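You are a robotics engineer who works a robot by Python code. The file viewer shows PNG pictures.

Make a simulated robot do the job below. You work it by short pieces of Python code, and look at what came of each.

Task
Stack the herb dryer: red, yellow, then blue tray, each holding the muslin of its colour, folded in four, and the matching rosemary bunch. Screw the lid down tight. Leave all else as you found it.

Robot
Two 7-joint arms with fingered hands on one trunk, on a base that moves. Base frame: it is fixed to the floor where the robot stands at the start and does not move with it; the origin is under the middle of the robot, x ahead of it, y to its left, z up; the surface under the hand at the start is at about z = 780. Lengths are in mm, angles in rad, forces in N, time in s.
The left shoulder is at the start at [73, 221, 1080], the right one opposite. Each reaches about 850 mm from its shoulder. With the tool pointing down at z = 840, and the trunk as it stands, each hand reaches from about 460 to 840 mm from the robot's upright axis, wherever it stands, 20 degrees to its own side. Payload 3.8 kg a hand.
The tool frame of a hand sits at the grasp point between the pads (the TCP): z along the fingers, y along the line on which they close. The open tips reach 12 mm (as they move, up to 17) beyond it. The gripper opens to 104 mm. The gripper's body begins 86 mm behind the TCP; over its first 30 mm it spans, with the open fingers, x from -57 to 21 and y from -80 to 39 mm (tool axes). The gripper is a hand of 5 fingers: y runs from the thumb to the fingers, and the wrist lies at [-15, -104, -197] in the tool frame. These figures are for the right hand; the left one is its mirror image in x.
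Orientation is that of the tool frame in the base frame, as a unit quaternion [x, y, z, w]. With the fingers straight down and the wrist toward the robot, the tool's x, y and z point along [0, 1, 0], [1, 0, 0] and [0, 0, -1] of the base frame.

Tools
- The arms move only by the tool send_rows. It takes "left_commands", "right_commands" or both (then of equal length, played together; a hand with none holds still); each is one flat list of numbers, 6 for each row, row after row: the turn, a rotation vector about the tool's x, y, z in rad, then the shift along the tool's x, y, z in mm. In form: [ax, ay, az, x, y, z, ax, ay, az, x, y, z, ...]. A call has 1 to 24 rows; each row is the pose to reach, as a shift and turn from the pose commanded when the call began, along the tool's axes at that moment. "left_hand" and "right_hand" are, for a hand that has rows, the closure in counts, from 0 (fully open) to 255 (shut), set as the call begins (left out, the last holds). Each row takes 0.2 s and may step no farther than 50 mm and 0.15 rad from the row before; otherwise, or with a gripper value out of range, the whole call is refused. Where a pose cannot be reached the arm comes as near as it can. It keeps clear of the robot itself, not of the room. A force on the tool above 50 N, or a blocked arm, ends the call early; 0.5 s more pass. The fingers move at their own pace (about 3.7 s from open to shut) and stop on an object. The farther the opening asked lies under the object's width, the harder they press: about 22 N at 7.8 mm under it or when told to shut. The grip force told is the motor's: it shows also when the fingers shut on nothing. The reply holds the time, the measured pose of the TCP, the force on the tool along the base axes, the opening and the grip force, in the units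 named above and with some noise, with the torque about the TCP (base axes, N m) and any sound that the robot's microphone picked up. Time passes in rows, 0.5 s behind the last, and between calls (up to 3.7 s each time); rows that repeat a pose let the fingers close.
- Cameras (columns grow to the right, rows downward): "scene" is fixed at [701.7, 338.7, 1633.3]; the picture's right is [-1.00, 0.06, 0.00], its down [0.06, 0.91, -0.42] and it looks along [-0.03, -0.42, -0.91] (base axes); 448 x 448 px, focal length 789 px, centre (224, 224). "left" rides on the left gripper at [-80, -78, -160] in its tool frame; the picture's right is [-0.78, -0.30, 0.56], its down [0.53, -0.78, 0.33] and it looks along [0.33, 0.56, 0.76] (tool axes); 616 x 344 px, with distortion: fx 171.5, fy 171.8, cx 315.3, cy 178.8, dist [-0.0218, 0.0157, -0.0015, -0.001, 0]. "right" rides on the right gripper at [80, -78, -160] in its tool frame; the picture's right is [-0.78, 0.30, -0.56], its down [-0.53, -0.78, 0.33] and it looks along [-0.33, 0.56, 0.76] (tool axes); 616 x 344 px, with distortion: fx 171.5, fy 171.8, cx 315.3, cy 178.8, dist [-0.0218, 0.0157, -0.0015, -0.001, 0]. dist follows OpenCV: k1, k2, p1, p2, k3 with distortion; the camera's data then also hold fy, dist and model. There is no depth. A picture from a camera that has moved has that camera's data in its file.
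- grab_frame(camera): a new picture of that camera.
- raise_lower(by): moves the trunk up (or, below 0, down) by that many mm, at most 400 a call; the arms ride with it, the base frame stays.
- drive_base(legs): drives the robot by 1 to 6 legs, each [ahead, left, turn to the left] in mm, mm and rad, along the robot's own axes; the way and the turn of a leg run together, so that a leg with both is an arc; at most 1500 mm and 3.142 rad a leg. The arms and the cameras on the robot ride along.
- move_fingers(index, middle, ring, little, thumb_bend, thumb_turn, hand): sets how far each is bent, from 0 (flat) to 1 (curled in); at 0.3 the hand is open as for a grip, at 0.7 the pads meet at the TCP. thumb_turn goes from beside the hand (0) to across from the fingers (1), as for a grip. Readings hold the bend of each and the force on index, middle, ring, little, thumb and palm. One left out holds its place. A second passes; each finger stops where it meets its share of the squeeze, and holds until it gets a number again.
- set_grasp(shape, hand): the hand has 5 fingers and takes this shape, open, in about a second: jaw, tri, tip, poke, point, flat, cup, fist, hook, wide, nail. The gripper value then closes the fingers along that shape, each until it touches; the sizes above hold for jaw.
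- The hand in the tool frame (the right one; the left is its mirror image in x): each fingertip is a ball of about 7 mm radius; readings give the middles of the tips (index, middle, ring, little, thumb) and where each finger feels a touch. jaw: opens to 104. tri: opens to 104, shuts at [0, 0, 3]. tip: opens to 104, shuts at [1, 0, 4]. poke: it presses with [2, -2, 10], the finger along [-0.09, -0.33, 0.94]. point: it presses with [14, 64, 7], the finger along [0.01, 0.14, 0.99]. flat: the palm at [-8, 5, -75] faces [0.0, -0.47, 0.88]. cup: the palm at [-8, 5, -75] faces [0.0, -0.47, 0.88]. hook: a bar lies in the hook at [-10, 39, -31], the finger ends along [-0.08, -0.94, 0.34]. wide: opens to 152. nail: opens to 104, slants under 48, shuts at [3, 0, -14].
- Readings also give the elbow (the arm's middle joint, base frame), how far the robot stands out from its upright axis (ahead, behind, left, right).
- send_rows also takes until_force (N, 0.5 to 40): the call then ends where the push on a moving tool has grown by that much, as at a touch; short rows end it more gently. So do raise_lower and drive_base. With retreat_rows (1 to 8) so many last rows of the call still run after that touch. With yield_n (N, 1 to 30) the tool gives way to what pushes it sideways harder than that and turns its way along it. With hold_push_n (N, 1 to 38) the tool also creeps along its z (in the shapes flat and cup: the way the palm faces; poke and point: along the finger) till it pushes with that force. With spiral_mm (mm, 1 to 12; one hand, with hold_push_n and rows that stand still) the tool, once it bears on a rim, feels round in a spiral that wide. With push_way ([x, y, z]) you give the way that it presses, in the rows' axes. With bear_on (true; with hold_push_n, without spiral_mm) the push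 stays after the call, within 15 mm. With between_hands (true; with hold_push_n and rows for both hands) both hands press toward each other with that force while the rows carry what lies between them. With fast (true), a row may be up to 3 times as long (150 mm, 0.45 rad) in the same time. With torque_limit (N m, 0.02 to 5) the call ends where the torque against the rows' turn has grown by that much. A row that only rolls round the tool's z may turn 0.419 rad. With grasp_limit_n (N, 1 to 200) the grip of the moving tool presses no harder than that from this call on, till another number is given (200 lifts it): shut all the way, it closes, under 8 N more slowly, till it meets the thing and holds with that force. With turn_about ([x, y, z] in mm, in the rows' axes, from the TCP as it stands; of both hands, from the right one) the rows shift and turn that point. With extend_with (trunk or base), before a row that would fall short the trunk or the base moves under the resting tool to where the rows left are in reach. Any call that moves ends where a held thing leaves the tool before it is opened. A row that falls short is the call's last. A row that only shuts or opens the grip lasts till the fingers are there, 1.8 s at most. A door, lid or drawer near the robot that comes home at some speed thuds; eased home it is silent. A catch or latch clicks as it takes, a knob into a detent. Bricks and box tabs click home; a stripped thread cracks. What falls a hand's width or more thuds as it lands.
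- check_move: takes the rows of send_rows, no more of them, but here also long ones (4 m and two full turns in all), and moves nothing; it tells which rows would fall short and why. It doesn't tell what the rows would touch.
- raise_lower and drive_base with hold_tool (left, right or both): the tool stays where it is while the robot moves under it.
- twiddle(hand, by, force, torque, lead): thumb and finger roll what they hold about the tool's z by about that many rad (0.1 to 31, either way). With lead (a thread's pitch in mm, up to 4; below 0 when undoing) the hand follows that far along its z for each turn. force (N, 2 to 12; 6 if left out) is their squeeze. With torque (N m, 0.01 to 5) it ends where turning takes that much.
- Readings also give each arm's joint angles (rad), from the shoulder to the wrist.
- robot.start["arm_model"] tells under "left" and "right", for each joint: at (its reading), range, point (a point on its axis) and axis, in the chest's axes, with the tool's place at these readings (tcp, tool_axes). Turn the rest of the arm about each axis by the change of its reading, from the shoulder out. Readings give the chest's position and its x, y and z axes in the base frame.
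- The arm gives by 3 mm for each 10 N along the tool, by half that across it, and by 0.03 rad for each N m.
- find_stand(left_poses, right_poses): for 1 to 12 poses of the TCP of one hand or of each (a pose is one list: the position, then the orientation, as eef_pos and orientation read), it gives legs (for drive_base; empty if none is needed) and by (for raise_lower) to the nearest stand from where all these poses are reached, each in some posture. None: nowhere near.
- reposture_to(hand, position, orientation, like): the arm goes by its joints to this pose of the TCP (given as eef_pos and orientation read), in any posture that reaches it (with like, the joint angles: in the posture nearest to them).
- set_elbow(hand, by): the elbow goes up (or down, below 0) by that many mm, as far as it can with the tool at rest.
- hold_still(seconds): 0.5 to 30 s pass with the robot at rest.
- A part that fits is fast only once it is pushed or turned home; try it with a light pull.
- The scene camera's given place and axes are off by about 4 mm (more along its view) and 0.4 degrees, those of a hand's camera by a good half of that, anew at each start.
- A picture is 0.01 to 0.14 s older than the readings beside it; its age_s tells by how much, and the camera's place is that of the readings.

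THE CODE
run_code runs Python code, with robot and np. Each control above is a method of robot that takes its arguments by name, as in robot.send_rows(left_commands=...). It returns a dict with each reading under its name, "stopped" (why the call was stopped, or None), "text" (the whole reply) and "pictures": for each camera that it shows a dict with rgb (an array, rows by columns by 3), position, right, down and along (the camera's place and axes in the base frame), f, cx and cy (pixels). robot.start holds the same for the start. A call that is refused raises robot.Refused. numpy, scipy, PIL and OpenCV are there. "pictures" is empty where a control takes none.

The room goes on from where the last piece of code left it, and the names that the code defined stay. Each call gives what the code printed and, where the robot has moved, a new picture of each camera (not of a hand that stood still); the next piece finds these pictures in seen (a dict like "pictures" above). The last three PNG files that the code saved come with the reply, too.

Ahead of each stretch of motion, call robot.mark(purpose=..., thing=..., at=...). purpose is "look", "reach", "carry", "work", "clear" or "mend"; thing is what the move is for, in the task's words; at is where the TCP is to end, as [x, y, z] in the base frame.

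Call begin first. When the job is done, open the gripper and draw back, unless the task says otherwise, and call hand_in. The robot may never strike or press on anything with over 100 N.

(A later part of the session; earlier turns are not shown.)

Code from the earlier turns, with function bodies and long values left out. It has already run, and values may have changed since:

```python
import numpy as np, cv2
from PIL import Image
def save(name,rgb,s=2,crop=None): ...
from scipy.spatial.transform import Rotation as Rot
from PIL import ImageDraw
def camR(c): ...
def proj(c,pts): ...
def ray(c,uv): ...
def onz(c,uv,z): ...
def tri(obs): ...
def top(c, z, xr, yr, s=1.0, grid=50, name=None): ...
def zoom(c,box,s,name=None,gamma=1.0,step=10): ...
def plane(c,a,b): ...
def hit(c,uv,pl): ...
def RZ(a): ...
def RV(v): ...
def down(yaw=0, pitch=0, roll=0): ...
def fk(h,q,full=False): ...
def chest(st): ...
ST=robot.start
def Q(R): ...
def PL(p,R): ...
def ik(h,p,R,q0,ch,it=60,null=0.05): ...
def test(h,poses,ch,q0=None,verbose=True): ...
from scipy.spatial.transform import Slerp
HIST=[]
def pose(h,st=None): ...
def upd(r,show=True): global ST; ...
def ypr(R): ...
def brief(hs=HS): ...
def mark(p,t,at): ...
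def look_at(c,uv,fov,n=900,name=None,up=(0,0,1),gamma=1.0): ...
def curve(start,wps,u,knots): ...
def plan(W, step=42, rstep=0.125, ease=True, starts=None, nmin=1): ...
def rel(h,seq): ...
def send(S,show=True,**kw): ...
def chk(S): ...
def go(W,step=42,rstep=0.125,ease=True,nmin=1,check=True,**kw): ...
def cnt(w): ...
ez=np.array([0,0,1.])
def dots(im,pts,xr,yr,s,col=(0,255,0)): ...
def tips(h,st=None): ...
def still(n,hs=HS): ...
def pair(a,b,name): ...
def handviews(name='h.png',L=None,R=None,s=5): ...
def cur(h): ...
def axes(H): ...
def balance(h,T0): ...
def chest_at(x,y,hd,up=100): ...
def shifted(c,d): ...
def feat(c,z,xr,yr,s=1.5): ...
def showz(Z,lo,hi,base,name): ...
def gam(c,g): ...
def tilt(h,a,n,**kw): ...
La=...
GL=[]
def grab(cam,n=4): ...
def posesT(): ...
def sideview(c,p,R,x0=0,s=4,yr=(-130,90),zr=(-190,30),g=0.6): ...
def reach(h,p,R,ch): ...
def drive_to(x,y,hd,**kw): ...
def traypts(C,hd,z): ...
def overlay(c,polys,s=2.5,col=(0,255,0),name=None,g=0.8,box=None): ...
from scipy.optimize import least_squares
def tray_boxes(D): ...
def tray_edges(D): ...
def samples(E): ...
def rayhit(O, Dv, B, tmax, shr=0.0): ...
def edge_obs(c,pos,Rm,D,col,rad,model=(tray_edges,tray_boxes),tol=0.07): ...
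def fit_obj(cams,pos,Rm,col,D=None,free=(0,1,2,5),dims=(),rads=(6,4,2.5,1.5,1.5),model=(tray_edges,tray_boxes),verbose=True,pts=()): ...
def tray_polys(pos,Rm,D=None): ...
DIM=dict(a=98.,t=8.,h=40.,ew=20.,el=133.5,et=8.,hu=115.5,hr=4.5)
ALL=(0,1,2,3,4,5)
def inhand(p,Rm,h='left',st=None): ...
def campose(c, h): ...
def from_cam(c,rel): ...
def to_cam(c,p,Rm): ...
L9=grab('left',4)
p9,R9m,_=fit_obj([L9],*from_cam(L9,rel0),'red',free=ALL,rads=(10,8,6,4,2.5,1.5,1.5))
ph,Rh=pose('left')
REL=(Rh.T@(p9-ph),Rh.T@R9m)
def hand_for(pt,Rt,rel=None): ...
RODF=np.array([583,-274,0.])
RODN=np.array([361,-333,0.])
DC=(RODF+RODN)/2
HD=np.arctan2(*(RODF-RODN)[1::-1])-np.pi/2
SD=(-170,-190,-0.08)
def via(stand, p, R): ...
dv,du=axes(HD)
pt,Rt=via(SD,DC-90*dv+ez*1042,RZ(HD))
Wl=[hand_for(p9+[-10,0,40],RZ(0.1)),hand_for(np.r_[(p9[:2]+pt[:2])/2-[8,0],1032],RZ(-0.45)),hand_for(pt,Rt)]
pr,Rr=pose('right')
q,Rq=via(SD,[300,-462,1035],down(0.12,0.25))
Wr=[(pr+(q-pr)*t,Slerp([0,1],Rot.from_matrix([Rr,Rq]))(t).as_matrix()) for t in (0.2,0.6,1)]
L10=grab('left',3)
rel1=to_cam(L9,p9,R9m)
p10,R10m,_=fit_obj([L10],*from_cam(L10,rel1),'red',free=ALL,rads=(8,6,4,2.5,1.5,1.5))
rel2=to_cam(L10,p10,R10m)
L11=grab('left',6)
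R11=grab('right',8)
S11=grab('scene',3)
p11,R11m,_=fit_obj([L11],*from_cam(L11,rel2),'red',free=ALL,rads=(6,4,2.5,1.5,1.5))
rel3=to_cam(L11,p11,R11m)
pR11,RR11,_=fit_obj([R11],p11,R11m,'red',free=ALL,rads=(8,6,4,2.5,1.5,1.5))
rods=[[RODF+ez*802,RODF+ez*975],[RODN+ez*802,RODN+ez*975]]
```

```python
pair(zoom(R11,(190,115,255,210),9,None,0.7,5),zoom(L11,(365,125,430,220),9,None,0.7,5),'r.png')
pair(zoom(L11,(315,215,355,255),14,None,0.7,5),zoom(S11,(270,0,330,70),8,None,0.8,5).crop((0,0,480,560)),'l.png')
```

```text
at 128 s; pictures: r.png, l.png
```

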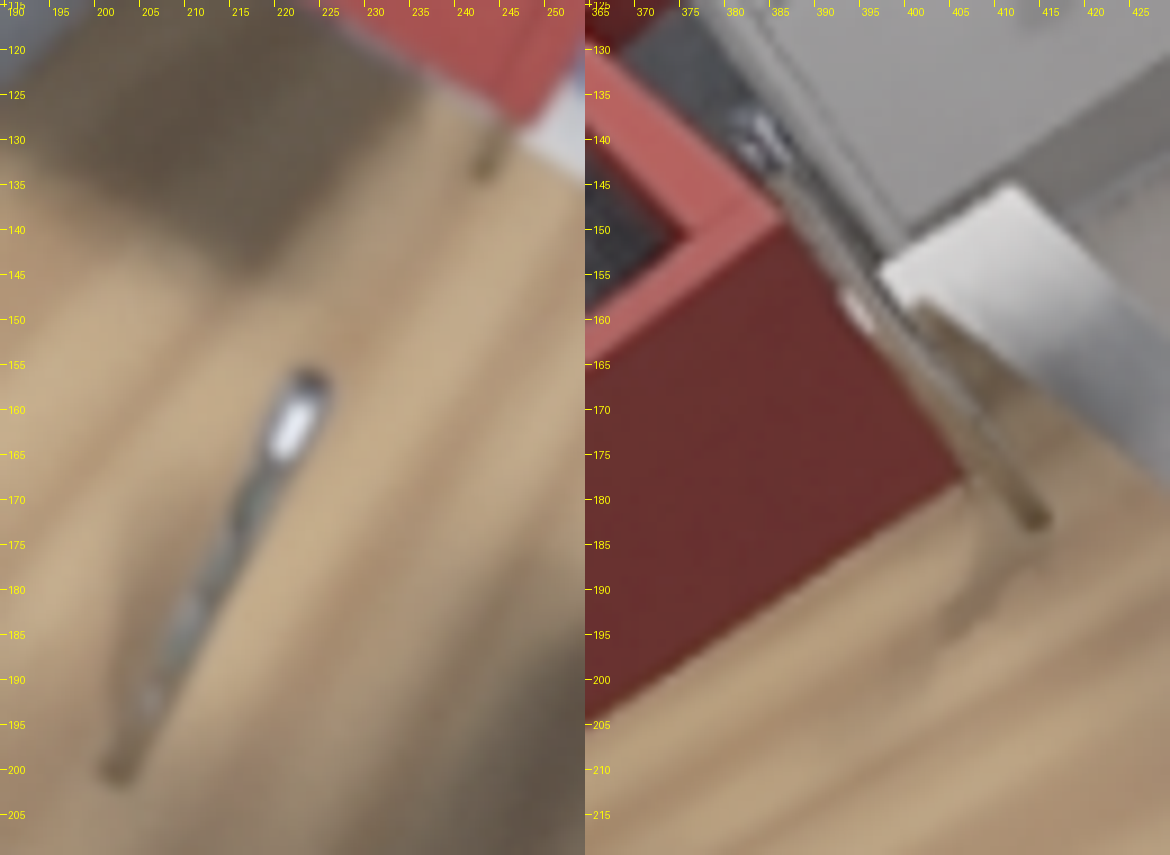

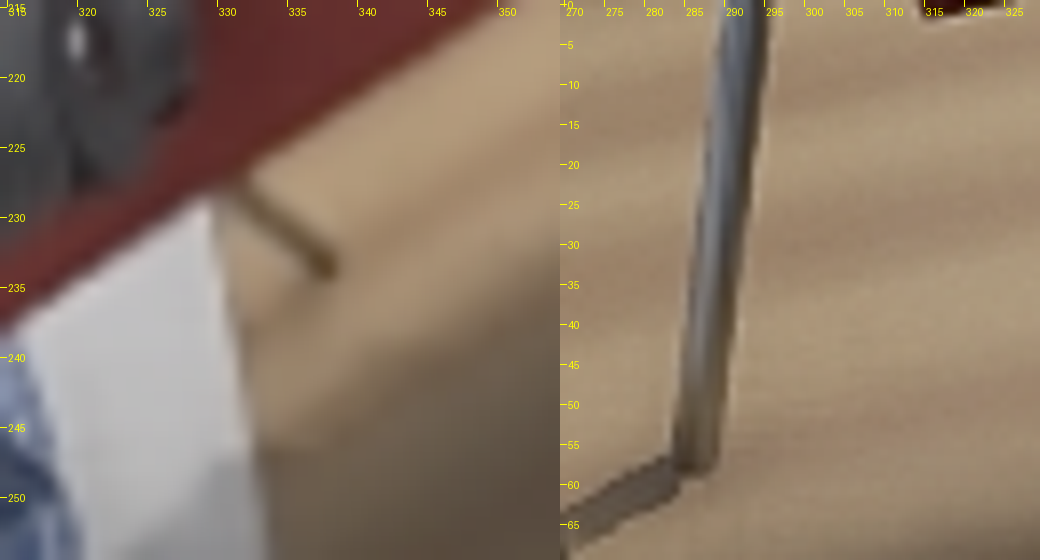

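```python
def planeview(c,p,Rm,half,s,g=0.7):
    a=np.arange(-half,half,1/s); A,B=np.meshgrid(a,a,indexing='ij'); pts=p+np.stack([-A,-B,0*A],-1)@Rm.T
    uv=proj(c,pts).astype(np.float32); im=Image.fromarray(cv2.remap(gam(c,g)['rgb'],uv[...,0],uv[...,1],cv2.INTER_CUBIC)); d=ImageDraw.Draw(im)
    for r in (4,5): d.ellipse([(half-r)*s,(half-r)*s,(half+r)*s,(half+r)*s],outline=(0,255,0))
    return np.array(im)
a=fit_obj([GL[7]],[689,411,941],RZ(0.105),'red',free=ALL); b=fit_obj([GL[3]],[688.5,405.8,942],RZ(0.105),'red',free=ALL)
Image.fromarray(np.hstack([planeview(GL[7],a[0]+a[1]@[0,116,0],a[1],12,16),planeview(GL[3],b[0]+b[1]@[0,-116,0],b[1],12,16),planeview(R11,pR11+RR11@[0,-116,0],RR11,12,16),planeview(L11,p11+R11m@[0,-116,0],R11m,12,16)])).save('a.png')
for v in (5,20,35): print(v,S11['rgb'][v,282:299,0],S11['rgb'][v,282:299,2])
q=np.array([583,-274,860]); print('scene px/mm',789/((q-S11['position'])@S11['along']))
def adj(c,x,about):
    c=dict(c); M=RV(x[3:]/100); c['position']=about+M@(np.asarray(c['position'])-about)+x[:3]
    for k in('right','down','along'): c[k]=M@np.asarray(c[k])
    return c
def bundle(L,R,pt,Rt,col,obsL,obsR,base0,pR=None,model=(tray_edges,tray_boxes),D=None,fixH=None):
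    # obs: list of (rod s=-1 near/+1 far, kind 'foot'/'top'/'line', uv, sigma)
    D=D or DIM; Pm,_=samples(model[0](D)); oL=edge_obs(L,pt,Rt,D,col,1.5,model); oR=edge_obs(R,pR[0],pR[1],D,col,1.5,model)
    about=pt.copy()
    def un(x): return pt+x[:3],RV(x[3:6]/100)@Rt,adj(R,x[6:12],about),base0[0]+x[12:15],RV(np.r_[x[15:17]/100,0])@RZ(base0[1]+x[17]/100),150+x[18]
    def f(x):
        p,Rm,R2,pb,Rb,Hh=un(x); r=[]
        for c,o in((L,oL),(R2,oR)): r.append(((proj(c,p+Pm[o[:,0].astype(int)]@Rm.T)-o[:,1:3])*o[:,3:5]).sum(1)/0.5)
        for c,ob in((L,obsL),(R2,obsR)):
            for s,kind,uv,sg in ob:
                ft=pb+Rb@[0,s*D['hu'],0]; tp=ft+Rb[:,2]*Hh
                if kind=='foot': r.append((proj(c,ft)-uv)/sg)
                elif kind=='top': r.append((proj(c,tp)-uv)/sg)
                else:
                    n=np.cross(ft-c['position'],tp-c['position']); n/=np.linalg.norm(n); r.append([n@ray(c,uv)*171.5/sg])
        r+=[x[6:9]/8,x[9:12]/1.0,x[15:17]/0.6,[(Hh-fixH)/0.3 if fixH else x[18]/30]]
        return np.concatenate(r)
    x0=np.zeros(19); x0[6:9]=pt-pR[0]
    sol=least_squares(f,x0,loss='soft_l1',f_scale=1.0); p,Rm,R2,pb,Rb,Hh=un(sol.x)
    C=np.linalg.inv(sol.jac.T@sol.jac)
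    def errs(x):
        p,Rm,R2,pb,Rb,Hh=un(x); return np.concatenate([Rb.T@(p+Rm@[0,s*D['hu'],-D['et']]-pb)-[0,s*D['hu'],Hh] for s in(-1,1)])
    e=errs(sol.x); J=np.array([(errs(sol.x+np.eye(19)[i]*1e-3)-e)/1e-3 for i in range(19)]).T
    print('base',pb.round(1),'ypr',Rot.from_matrix(Rb).as_euler('ZYX').round(4),'rod %.1f'%Hh,'Rcam',sol.x[6:12].round(1))
    print('tray',p.round(1),Rot.from_matrix(Rm).as_euler('ZYX').round(4))
    print('hole - rod top (v,u,z): near',e[:3].round(1),'far',e[3:].round(1),'sd',np.sqrt(np.diag(J@C@J.T)).round(1))
    print('res',sol.fun[len(oL)+len(oR):].round(1))
    return dict(p=p,R=Rm,pb=pb,Rb=Rb,H=Hh,R2=R2,xR=sol.x[6:12],about=about)
B1=bundle(L11,R11,p11,R11m,'red',[(-1,'foot',(414.5,181.8),0.4),(1,'foot',(337.6,233.5),0.4),(-1,'top',(382.7,138.3),0.8),(-1,'line',(398,159.5),0.4)],
  [(-1,'foot',(202.4,200.2),0.4),(-1,'top',(223.8,157.3),0.3),(1,'foot',(243.2,133.3),0.4)],(DC+ez*802,HD),pR=(pR11,RR11))
```

```text
fit [688.9 411.1 940.7] ypr [ 0.1037  0.0015 -0.0018] n [155] mad 0.17 {}
fit [688.5 405.8 942.1] ypr [0.106  0.0138 0.0081] n [114] mad 0.13 {}
5 [152 154 153 153 153 151 153 133  84  89  69  59  40  59 149 151 148] [ 98  99  98  98  98  97 106 104  81  99  79  64  34  34 106 100  95]
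20 [151 151 153 155 154 148  95 106  80  69  50  54 141 161 158 157 156] [ 97  98 100 101 106 116  86 110  87  70  39  28 100 110 103 101 101]
35 [136 136 136 139  99  99  97  75  53  66 118 145 145 140 144 144 142] [ 85  86  88 100  75  87  90  64  34  38  78  98  93  89  93  93  90]
scene px/mm 0.8201551346825707
base [ 460.5 -304.3  809.9] ypr [-1.3247  0.     -0.008 ] rod 144.2 Rcam [-2.3  6.6 -5.6 -0.7  1.9 -0.5]
tray [ 450.  -218.5 1042.5] [-1.3387  0.0046  0.001 ]
hole - rod top (v,u,z): near [-87.5   8.9  79.4] far [-84.2   8.9  81.5] sd [0.6 1.3 1.2 1.4 1.4 2.2]
res [-0.2  0.9 -0.5 -0.4 -0.1 -0.8 -0.5  0.3 -0.4 -0.1  0.2 -0.6  0.3 -0.3  0.8 -0.7 -0.7  1.9 -0.5 -0.3  1.3 -0.2]
at 128 s; pictures: a.png
```

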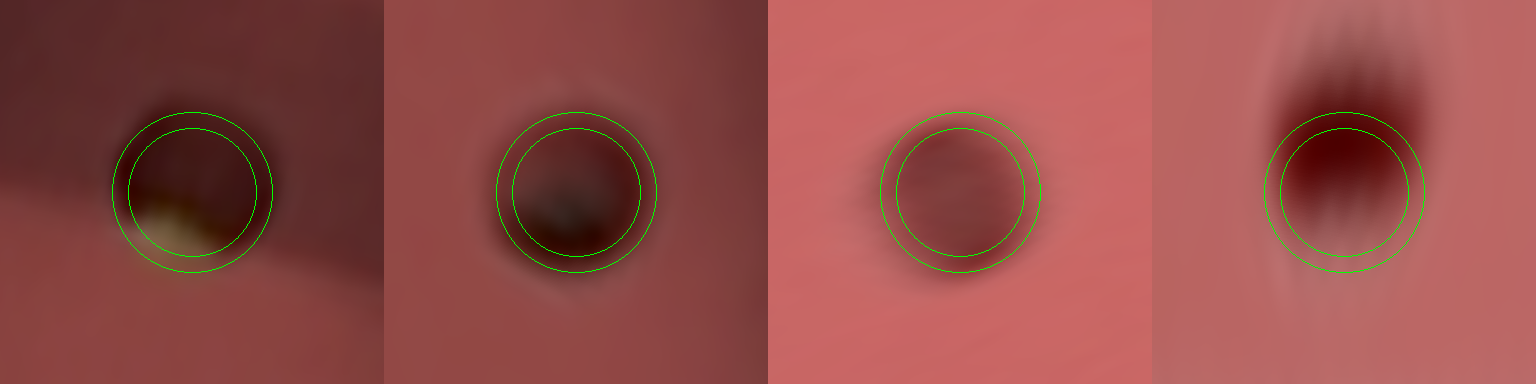

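```python
def move_obj(p,Rm,targets,h='left',**kw):
    # move the hand so that the object now at (p,Rm) goes through the targets
    ph,Rh=pose(h); rel=(Rh.T@(p-ph),Rh.T@Rm)
    return go({h:[hand_for(a,b,rel) for a,b in targets]},**kw)
hb=Rot.from_matrix(B1['Rb']).as_euler('ZYX')[0]
top_=B1['pb']+B1['Rb'][:,2]*B1['H']; print(top_,hb)
mark('carry','red tray',hand_for(top_+ez*32,RZ(hb))[0])
move_obj(B1['p'],B1['R'],[(top_+ez*70-12*dv,RZ(hb)),(top_+ez*32,RZ(hb))],step=16,check=False)
L12=grab('left',8); R12=grab('right',10)
p12,R12m,_=fit_obj([L12],*from_cam(L12,rel3),'red',free=ALL,rads=(6,4,2.5,1.5,1.5))
pR12,RR12,_=fit_obj([R12],p12+(pR11-p11),R12m,'red',free=ALL,rads=(8,6,4,2.5,1.5,1.5))
pair(zoom(R12,(195,110,270,210),9,None,0.7,5),zoom(L12,(350,95,450,195),9,None,0.7,5),'r.png')
overlay(R12,tray_polys(pR12,RR12),box=(130,30,350,240),s=5,name='l.png')
```

```text
[ 461.65763295 -304.01631685  954.10939177] -1.3247090119623164
t 129.9 stopped: None base [-167.1, -192.6, -0.077]
  l [ 436.8 -215.   971.1] [-1.401  0.483  0.055] F [0.3, -0.3, -1.3] T [0.25, 0.07, -0.07] w 5.4 g 21.5 [14.0, 2.4, 3.8, 2.7, 22.2, 0.1] el [123.0, 125.0, 1053.0]
  >> left joints allow a turn about the tool's z of: [0.873, -3.665]
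fit [ 459.4 -306.1  983.8] ypr [-1.373  -0.0007  0.0034] n [114] mad 0.14 {}
fit [ 463.3 -308.9  989.2] ypr [-1.3675  0.0138  0.0255] n [141] mad 0.14 {}
at 131 s; pictures: scene, left, r.png, l.png
```

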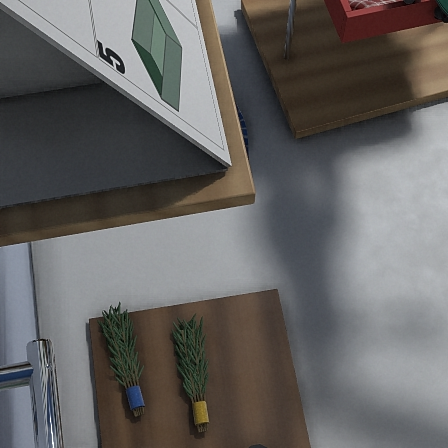

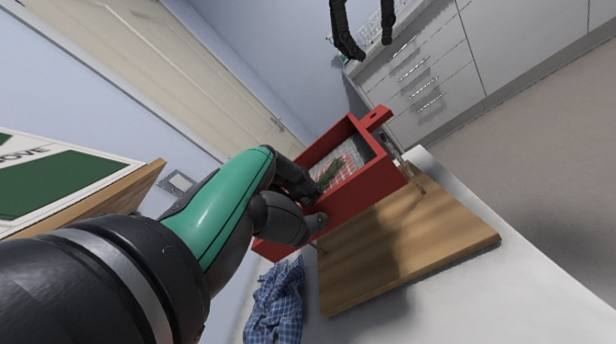

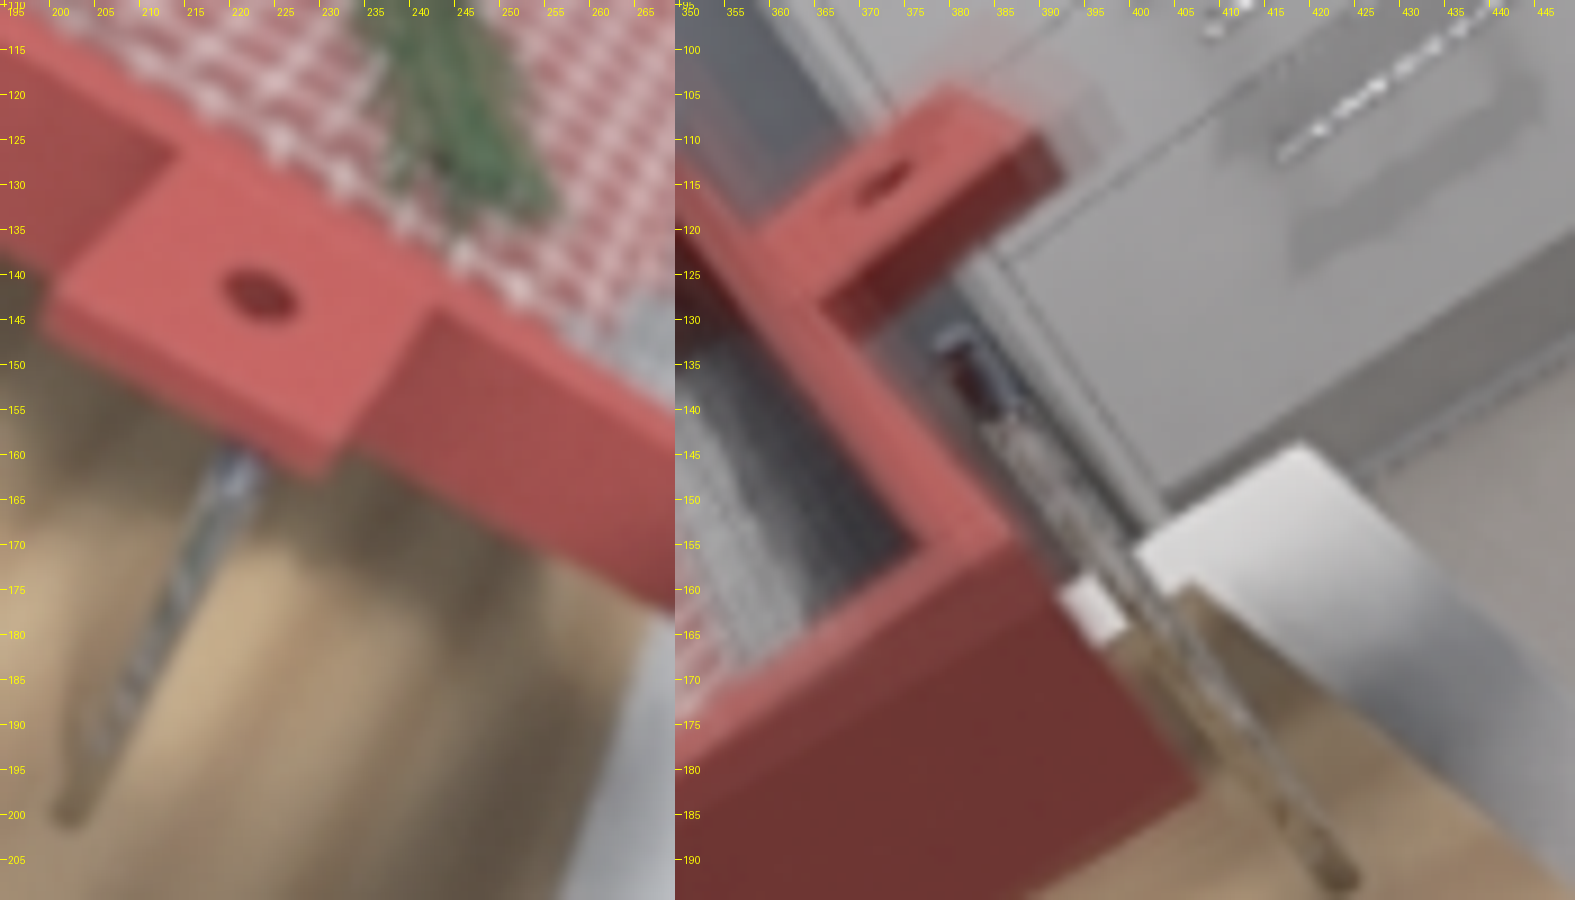

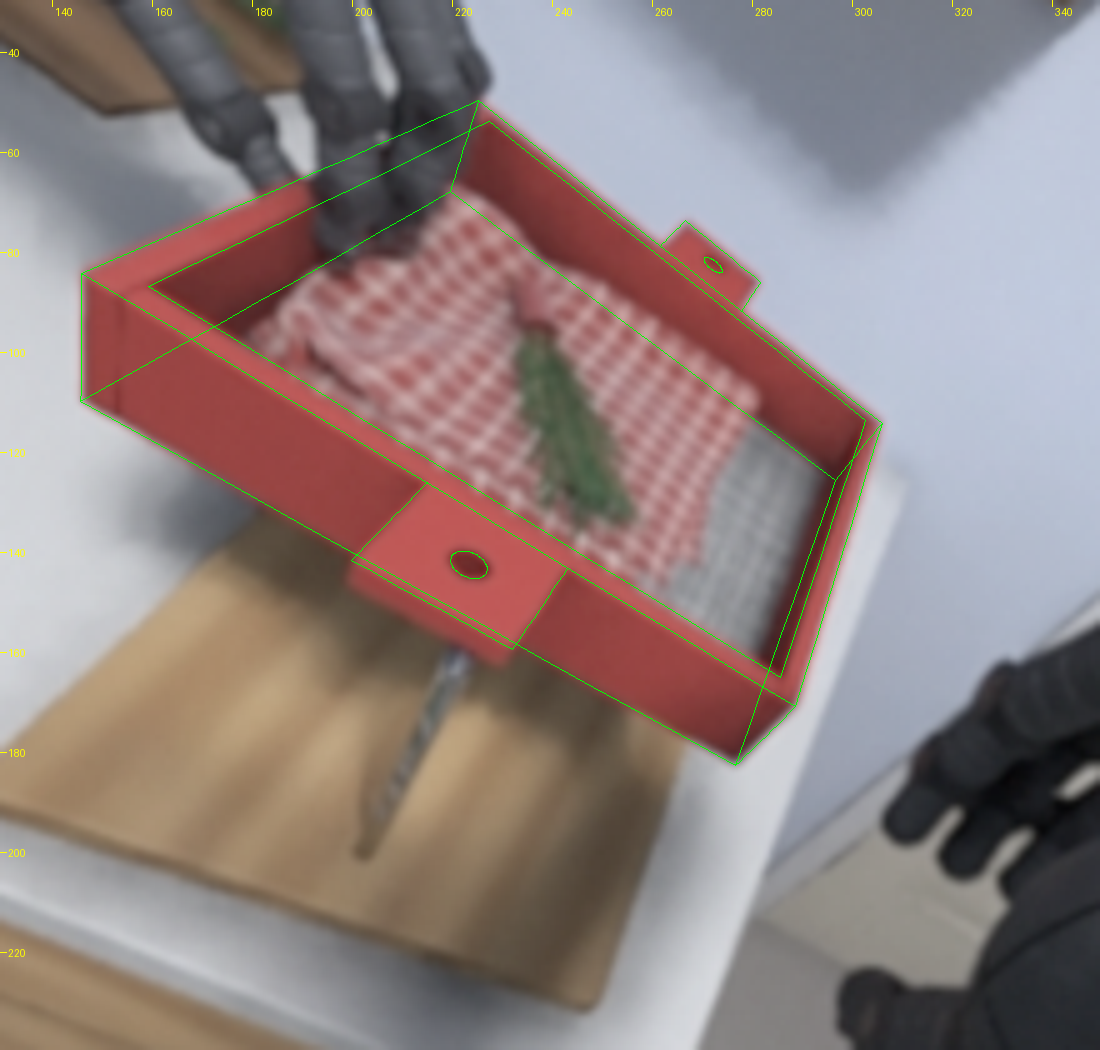

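```python
def tray_now(col,rel,n=2,verbose=True):
    c=grab('left',n); p,Rm,_=fit_obj([c],*from_cam(c,rel),col,free=ALL,rads=(8,6,4,2.5,1.5,1.5),verbose=verbose); return c,p,Rm,to_cam(c,p,Rm)
c,p,Rm,rel4=tray_now('red',rel3)
upd(robot.hold_still(seconds=1.0),False); print(ST['clock'],ST['left_finger forces'],ST['left_bend'],ST['left_fingertips'])
c,p,Rm,rel4=tray_now('red',rel4,1)
c,p,Rm,rel4=tray_now('red',rel4,2)
for r in HIST[-6:]: print(r['clock'],r['left_finger forces'],r['left_bend'])
```

```text
fit [ 459.4 -304.6  984. ] ypr [-1.3719  0.0111  0.0032] n [119] mad 0.09 {}
132.0 [13.9, 3.3, 3.0, 0.1, 20.2, 0.0] [0.69, 0.69, 0.69, 0.71, 0.68, 1.0] [[-6.3, 8.4, 4.8], [11.0, 9.7, 2.2], [27.5, 10.5, -1.5], [42.0, 6.6, -13.1], [1.4, -10.2, 3.6]]
fit [ 461.9 -304.2  984.6] ypr [-1.3415  0.0019 -0.0134] n [121] mad 0.11 {}
fit [ 462.  -304.1  984.7] ypr [-1.3407  0.0017 -0.0147] n [120] mad 0.12 {}
118.0 [12.0, 3.9, 1.6, 6.0, 18.8, 0.1] [0.68, 0.68, 0.67, 0.7, 0.68, 1.0]
119.4 [14.6, 4.0, 1.8, 1.3, 21.0, 0.0] [0.67, 0.68, 0.68, 0.71, 0.68, 1.0]
123.9 [14.0, 4.2, 3.1, 1.5, 21.1, 0.1] [0.67, 0.68, 0.68, 0.7, 0.68, 1.0]
127.7 [13.7, 3.7, 3.3, 1.5, 20.6, 0.1] [0.68, 0.69, 0.68, 0.7, 0.67, 1.0]
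129.9 [14.0, 2.4, 3.8, 2.7, 22.2, 0.1] [0.7, 0.7, 0.69, 0.7, 0.67, 1.0]
132.0 [13.9, 3.3, 3.0, 0.1, 20.2, 0.0] [0.69, 0.69, 0.69, 0.71, 0.68, 1.0]
at 132 s; pictures: scene
```

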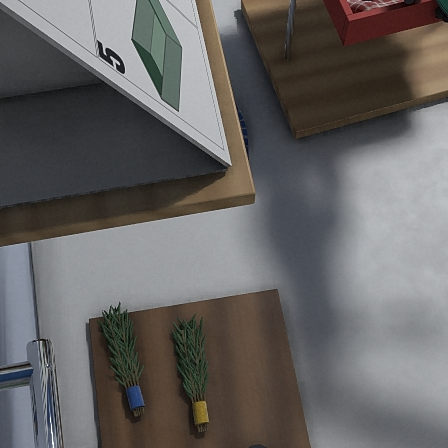

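```python
R12=grab('right',4); pR12,RR12,_=fit_obj([R12],pR12,RZ(-1.34),'red',free=ALL,rads=(8,6,4,2.5,1.5,1.5))
hdt=Rot.from_matrix(RR12).as_euler('ZYX')[0]; v_,u_=axes(hdt)
gR=pR12-95*u_+39*v_; gR[2]=pR12[2]-2-13; RGr=down(hdt+np.pi/2,0.22)
print(gR)
mark('reach','red tray',gR)
go({'right':[(gR+ez*62-12*u_+10*v_,RGr),(gR+ez*34,RGr)]},step=26,right_hand=cnt(30))
R13=grab('right',4); pR13,RR13,_=fit_obj([R13],pR12,RR12,'red',free=ALL,rads=(10,8,6,4,2.5,1.5,1.5))
overlay(R13,tray_polys(pR13,RR13),box=(130,60,430,330),s=4,name='r.png')
```

```text
fit [ 465.8 -308.2  989.9] ypr [-1.3327  0.0056  0.0092] n [138] mad 0.15 {}
[ 382.64360928 -368.51085496  974.94063067]
check: every row is in reach
t 134.8 stopped: None base [-167.1, -192.6, -0.077]
  r [ 382.3 -368.9 1008.9] [0.232 0.22  0.003] F [-0.3, 0.4, 0.6] T [-0.05, 0.0, -0.03] w 29.5 g 0.2 [0.1, 0.0, 0.1, 0.0, 0.0, 0.0] el [15.9, -610.1, 1040.9]
  >> right joints allow a turn about the tool's z of: [2.443, -3.316]
fit [ 481.2 -301.8  988.6] ypr [-1.1627 -0.001  -0.1586] n [97] mad 0.09 {}
at 135 s; pictures: scene, right, r.png
```

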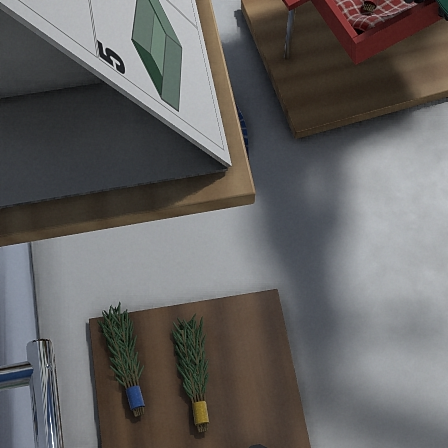

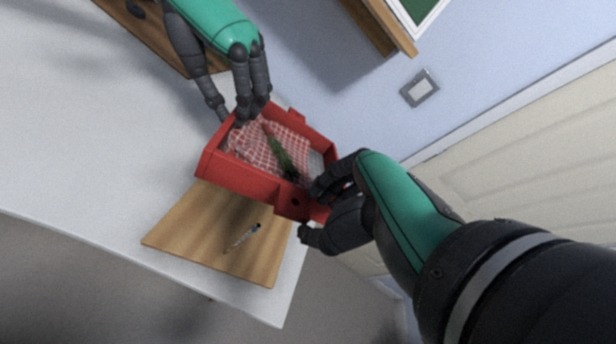

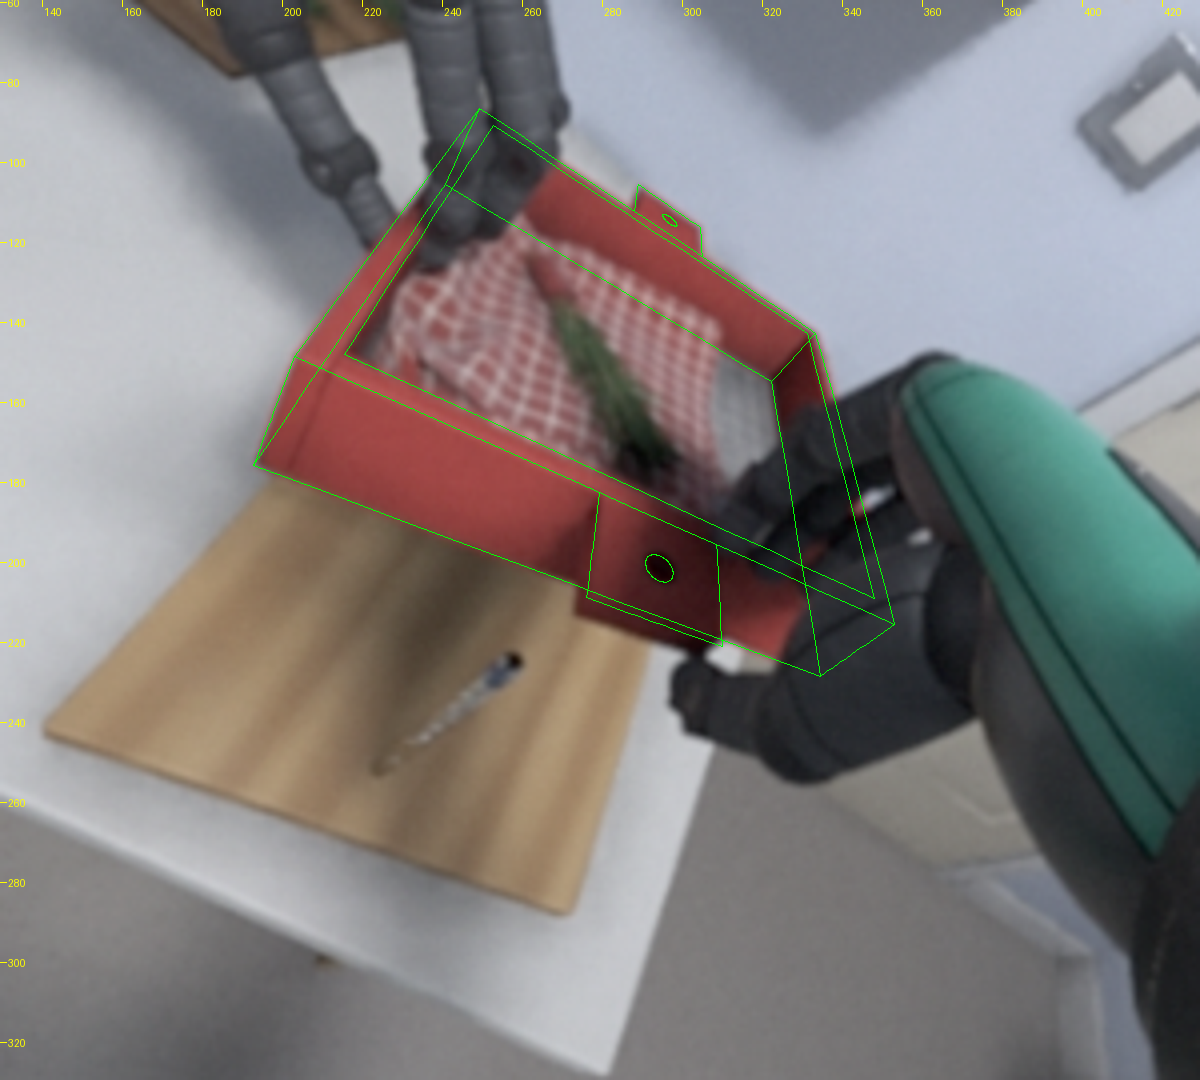

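```python
brief(); print(ST['left_fingertips'],ST['left_bend'])
L13=grab('left',3); S13=grab('scene',2)
p13,R13m,_=fit_obj([L13],pR13-(pR12-p),RR13,'red',free=ALL,rads=(10,8,6,4,2.5,1.5,1.5))
print('far hole',(p13+R13m@[0,116,0]).round(),'near hole',(p13+R13m@[0,-116,0]).round())
for s in (-1,1):
    tp=top_+RZ(hb)@[0,s*116,0]; print('rod top in tray frame',(R13m.T@(tp-p13)).round(1))
ph,Rh=pose('left'); print('tcp in tray frame',(R13m.T@(ph-p13)).round(1),'was',(R9m.T@(np.array([582.3,395.1,955.8])-p9)).round(1))
pair(overlay(L13,tray_polys(p13,R13m),box=(230,80,450,280),s=4),zoom(S13,(260,0,448,100),4.25,None,0.7,20).crop((0,0,800,800)),'l.png')
```

```text
t 134.8 stopped: None base [-167.1, -192.6, -0.077]
  l [ 436.4 -215.2  971.1] [-1.401  0.483  0.055] F [0.3, 0.1, -1.7] T [0.19, 0.09, -0.02] w 5.4 g 21.7 [16.4, 3.0, 1.4, 0.0, 20.0, 0.1] el [123.0, 125.0, 1053.0]
  r [ 382.3 -368.9 1008.9] [0.232 0.22  0.003] F [-0.3, 0.4, 0.6] T [-0.05, 0.0, -0.03] w 29.5 g 0.2 [0.1, 0.0, 0.1, 0.0, 0.0, 0.0] el [15.9, -610.1, 1040.9]
  >> right joints allow a turn about the tool's z of: [2.443, -3.316]
[[-2.5, 9.2, 3.5], [10.8, 8.7, 2.6], [27.4, 7.8, -3.1], [42.0, 6.6, -13.1], [-3.2, -9.3, 2.1]] [0.67, 0.7, 0.71, 0.71, 0.68, 1.0]
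fit [ 476.9 -298.5  983.8] ypr [-1.1649 -0.001  -0.1833] n [114] mad 0.17 {}
far hole [ 582. -253.  963.] near hole [ 372. -343. 1005.]
rod top in tray frame [ -19.4 -123.2  -53. ]
rod top in tray frame [ 17.5 102.1 -11.3]
tcp in tray frame [-92.5  -2.  -13.2] was [-92.2  -2.8 -14.5]
at 135 s; pictures: l.png
```

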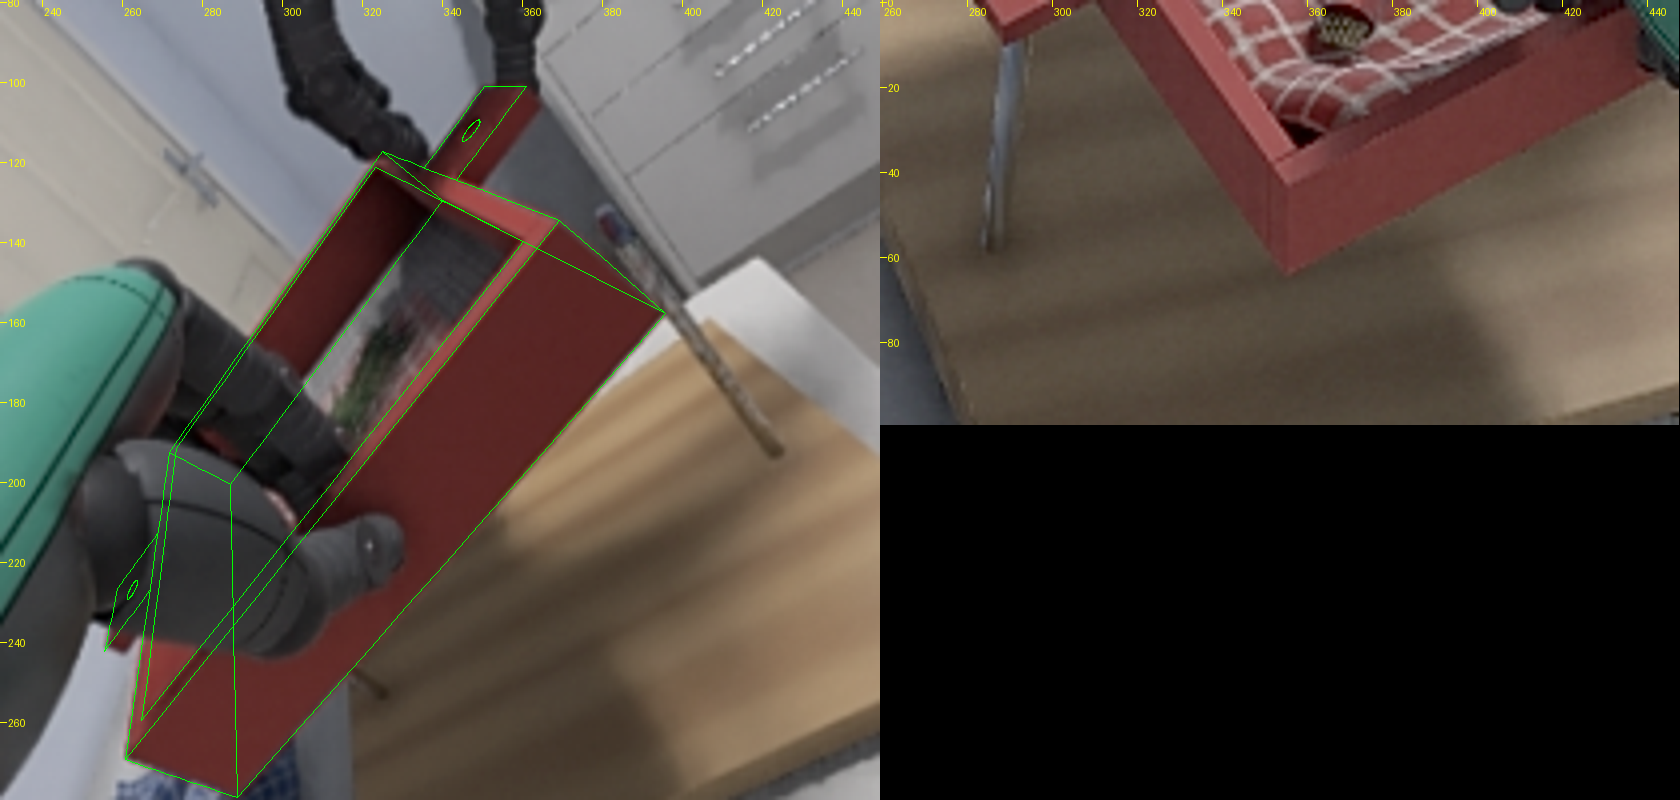

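```python
R13=grab('right',3); pR13,RR13,_=fit_obj([R13],pR13,RR13,'red',free=ALL,rads=(4,2.5,1.5,1.5))
print('tips in tray frame (v,u,z)\n',((tips('right')-pR13)@RR13).round(1)); pr,Rr=pose('right'); print('tcp',((pr-pR13)@RR13).round(1))
def tray_hand(pt,Rt,v,u,z,yaw,pitch): return pt+Rt@np.array([v,u,z],float),Rt@down(yaw,pitch)
g1=tray_hand(pR13,RR13,39,-95,-14,np.pi/2,0.3); print(g1[0],ypr(g1[1]))
print(((np.array(ST['right_fingertips'])@g1[1].T+g1[0]-pR13)@RR13).round(1))
```

```text
fit [ 481.3 -301.7  988.6] ypr [-1.1626 -0.0009 -0.1585] n [97] mad 0.09 {}
tips in tray frame (v,u,z)
 [[  21.7  -97.6    6.6]
 [  38.   -99.7    5.8]
 [  52.7 -103.7    8.8]
 [  67.9 -109.8   21.3]
 [  18.3 -138.8   -9.5]]
tcp [  22.4 -119.2    1.4]
[ 408.62858009 -375.64930259  989.83679492] [ 0.408  0.141 -0.001]
[[  34.5  -73.4  -10.6]
 [  50.9  -72.8  -10.9]
 [  66.   -73.9   -7.4]
 [  81.6  -76.3    5.8]
 [  38.7 -115.7  -23.4]]
at 135 s; pictures: none, as the robot has not moved
```

```python
seq=[tray_hand(pR13,RR13,33,-120,7,np.pi/2-0.12,0.36),tray_hand(pR13,RR13,42,-112,9,np.pi/2-0.06,0.34),tray_hand(pR13,RR13,42,-97,5,np.pi/2,0.31),tray_hand(pR13,RR13,41,-95,-7,np.pi/2,0.3),tray_hand(pR13,RR13,40,-95,-14,np.pi/2,0.3)]
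mark('mend','red tray',seq[-1][0])
send({'right':seq})
R14=grab('right',1); pR14,RR14,_=fit_obj([R14],pR13,RR13,'red',free=ALL,rads=(8,6,4,2.5,1.5,1.5))
tt=(tips('right')-pR14)@RR14; print(tt.round(1))
if tt[4,1]<-104 and tt[0,1]>-84 and tt[0,2]<-4 and tt[4,0]>28:
    send(still(2,['right']),right_hand=255,grasp_limit_n=200); brief(['left'])
    R14=grab('right',3); pR14,RR14,_=fit_obj([R14],pR14,RR14,'red',free=ALL,rads=(8,6,4,2.5,1.5,1.5))
    L14=grab('left',3); p14,R14m,_=fit_obj([L14],p13,R13m,'red',free=ALL,rads=(8,6,4,2.5,1.5,1.5))
overlay(R14,tray_polys(pR14,RR14),box=(130,60,430,330),s=3.5,name='r.png')
```

```text
t 136.3 stopped: None base [-167.1, -192.6, -0.077]
  r [ 409.2 -377.2  989.6] [ 0.415  0.141 -0.001] F [-0.6, -0.1, 0.2] T [-0.04, -0.01, -0.01] w 29.7 g 0.1 [0.0, 0.0, 0.0, 0.1, 0.6, 0.0] el [32.0, -601.2, 1047.9]
  >> right joints allow a turn about the tool's z of: [2.967, -2.094]
fit [ 476.6 -298.1  988.8] ypr [-1.1858 -0.1017 -0.1615] n [45] mad 0.13 {}
[[  41.2  -68.1  -15.8]
 [  58.9  -67.7  -16.7]
 [  74.3  -68.1  -14.6]
 [  91.2  -69.8   -3. ]
 [  47.5 -111.1  -28.3]]
t 138.6 stopped: None base [-167.1, -192.6, -0.077]
  r [ 409.  -377.8  989.8] [ 0.415  0.141 -0.001] F [-1.7, -1.8, 0.0] T [-0.01, 0.0, -0.01] w 3.3 g 21.9 [12.6, 3.8, 1.8, 0.1, 20.1, 0.0] el [32.0, -601.2, 1047.9]
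  >> right joints allow a turn about the tool's z of: [2.967, -2.094]
t 138.6 stopped: None base [-167.1, -192.6, -0.077]
  l [ 436.9 -214.5  971. ] [-1.397  0.486  0.056] F [1.8, 1.6, -1.7] T [0.22, 0.09, 0.17] w 4.8 g 21.8 [18.0, 2.9, 0.5, 0.1, 22.7, 0.0] el [123.2, 126.1, 1052.9]
  >> right joints allow a turn about the tool's z of: [2.967, -2.094]
fit [ 475.4 -304.6  990.5] ypr [-1.2482 -0.0126 -0.0079] n [109] mad 0.14 {}
fit [ 470.3 -300.4  986.7] ypr [-1.2512 -0.0225 -0.0361] n [107] mad 0.17 {}
at 139 s; pictures: scene, right, r.png
```

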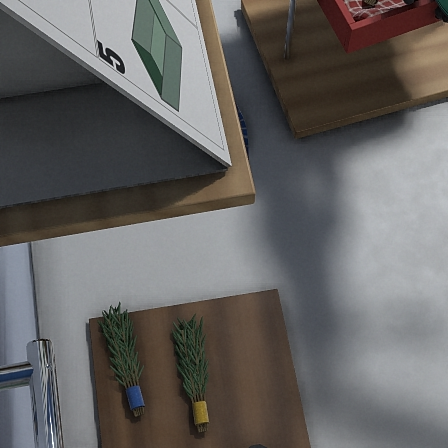

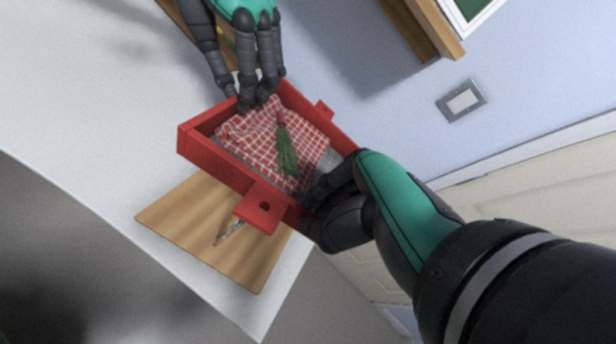

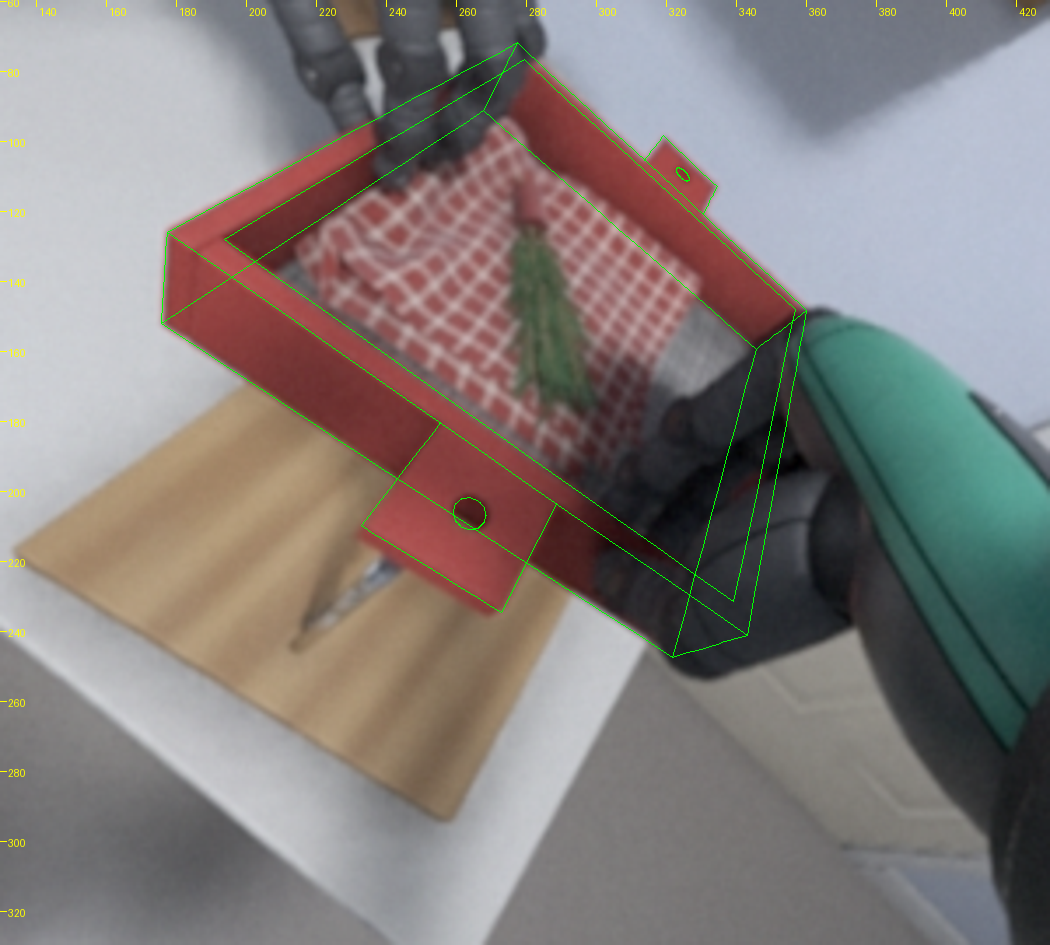

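```python
R14=grab('right',10); L14=grab('left',8)
pR14,RR14,_=fit_obj([R14],pR14,RR14,'red',free=ALL,rads=(2.5,1.5,1.5)); p14,R14m,_=fit_obj([L14],p14,R14m,'red',free=ALL,rads=(2.5,1.5,1.5))
print('right tips\n',((tips('right')-pR14)@RR14).round(1)); print('left tips\n',((tips('left')-p14)@R14m).round(1))
pair(zoom(R14,(200,180,290,260),9.5,None,0.7,5),zoom(L14,(350,95,440,200),7.24,None,0.7,5).crop((0,0,651,760)),'r.png')
pair(zoom(L14,(300,230,350,270),14,None,0.7,5),zoom(R14,(300,90,350,130),14,None,0.7,5),'l.png')
```

```text
fit [ 475.3 -304.6  990.6] ypr [-1.2484 -0.0142 -0.0086] n [109] mad 0.12 {}
fit [ 470.3 -300.4  986.6] ypr [-1.251  -0.0227 -0.0361] n [107] mad 0.17 {}
right tips
 [[  40.5  -85.    -5. ]
 [  58.9  -83.5   -3.1]
 [  75.3  -82.3   -2.4]
 [  90.6  -81.7    9.2]
 [  48.  -100.8   -5.7]]
left tips
 [[-83.8 -13.2 -14.4]
 [-82.2   5.8 -10. ]
 [-81.7  20.9  -5.2]
 [-87.4  36.1   4.4]
 [-99.7  -2.7 -20.8]]
at 139 s; pictures: r.png, l.png
```

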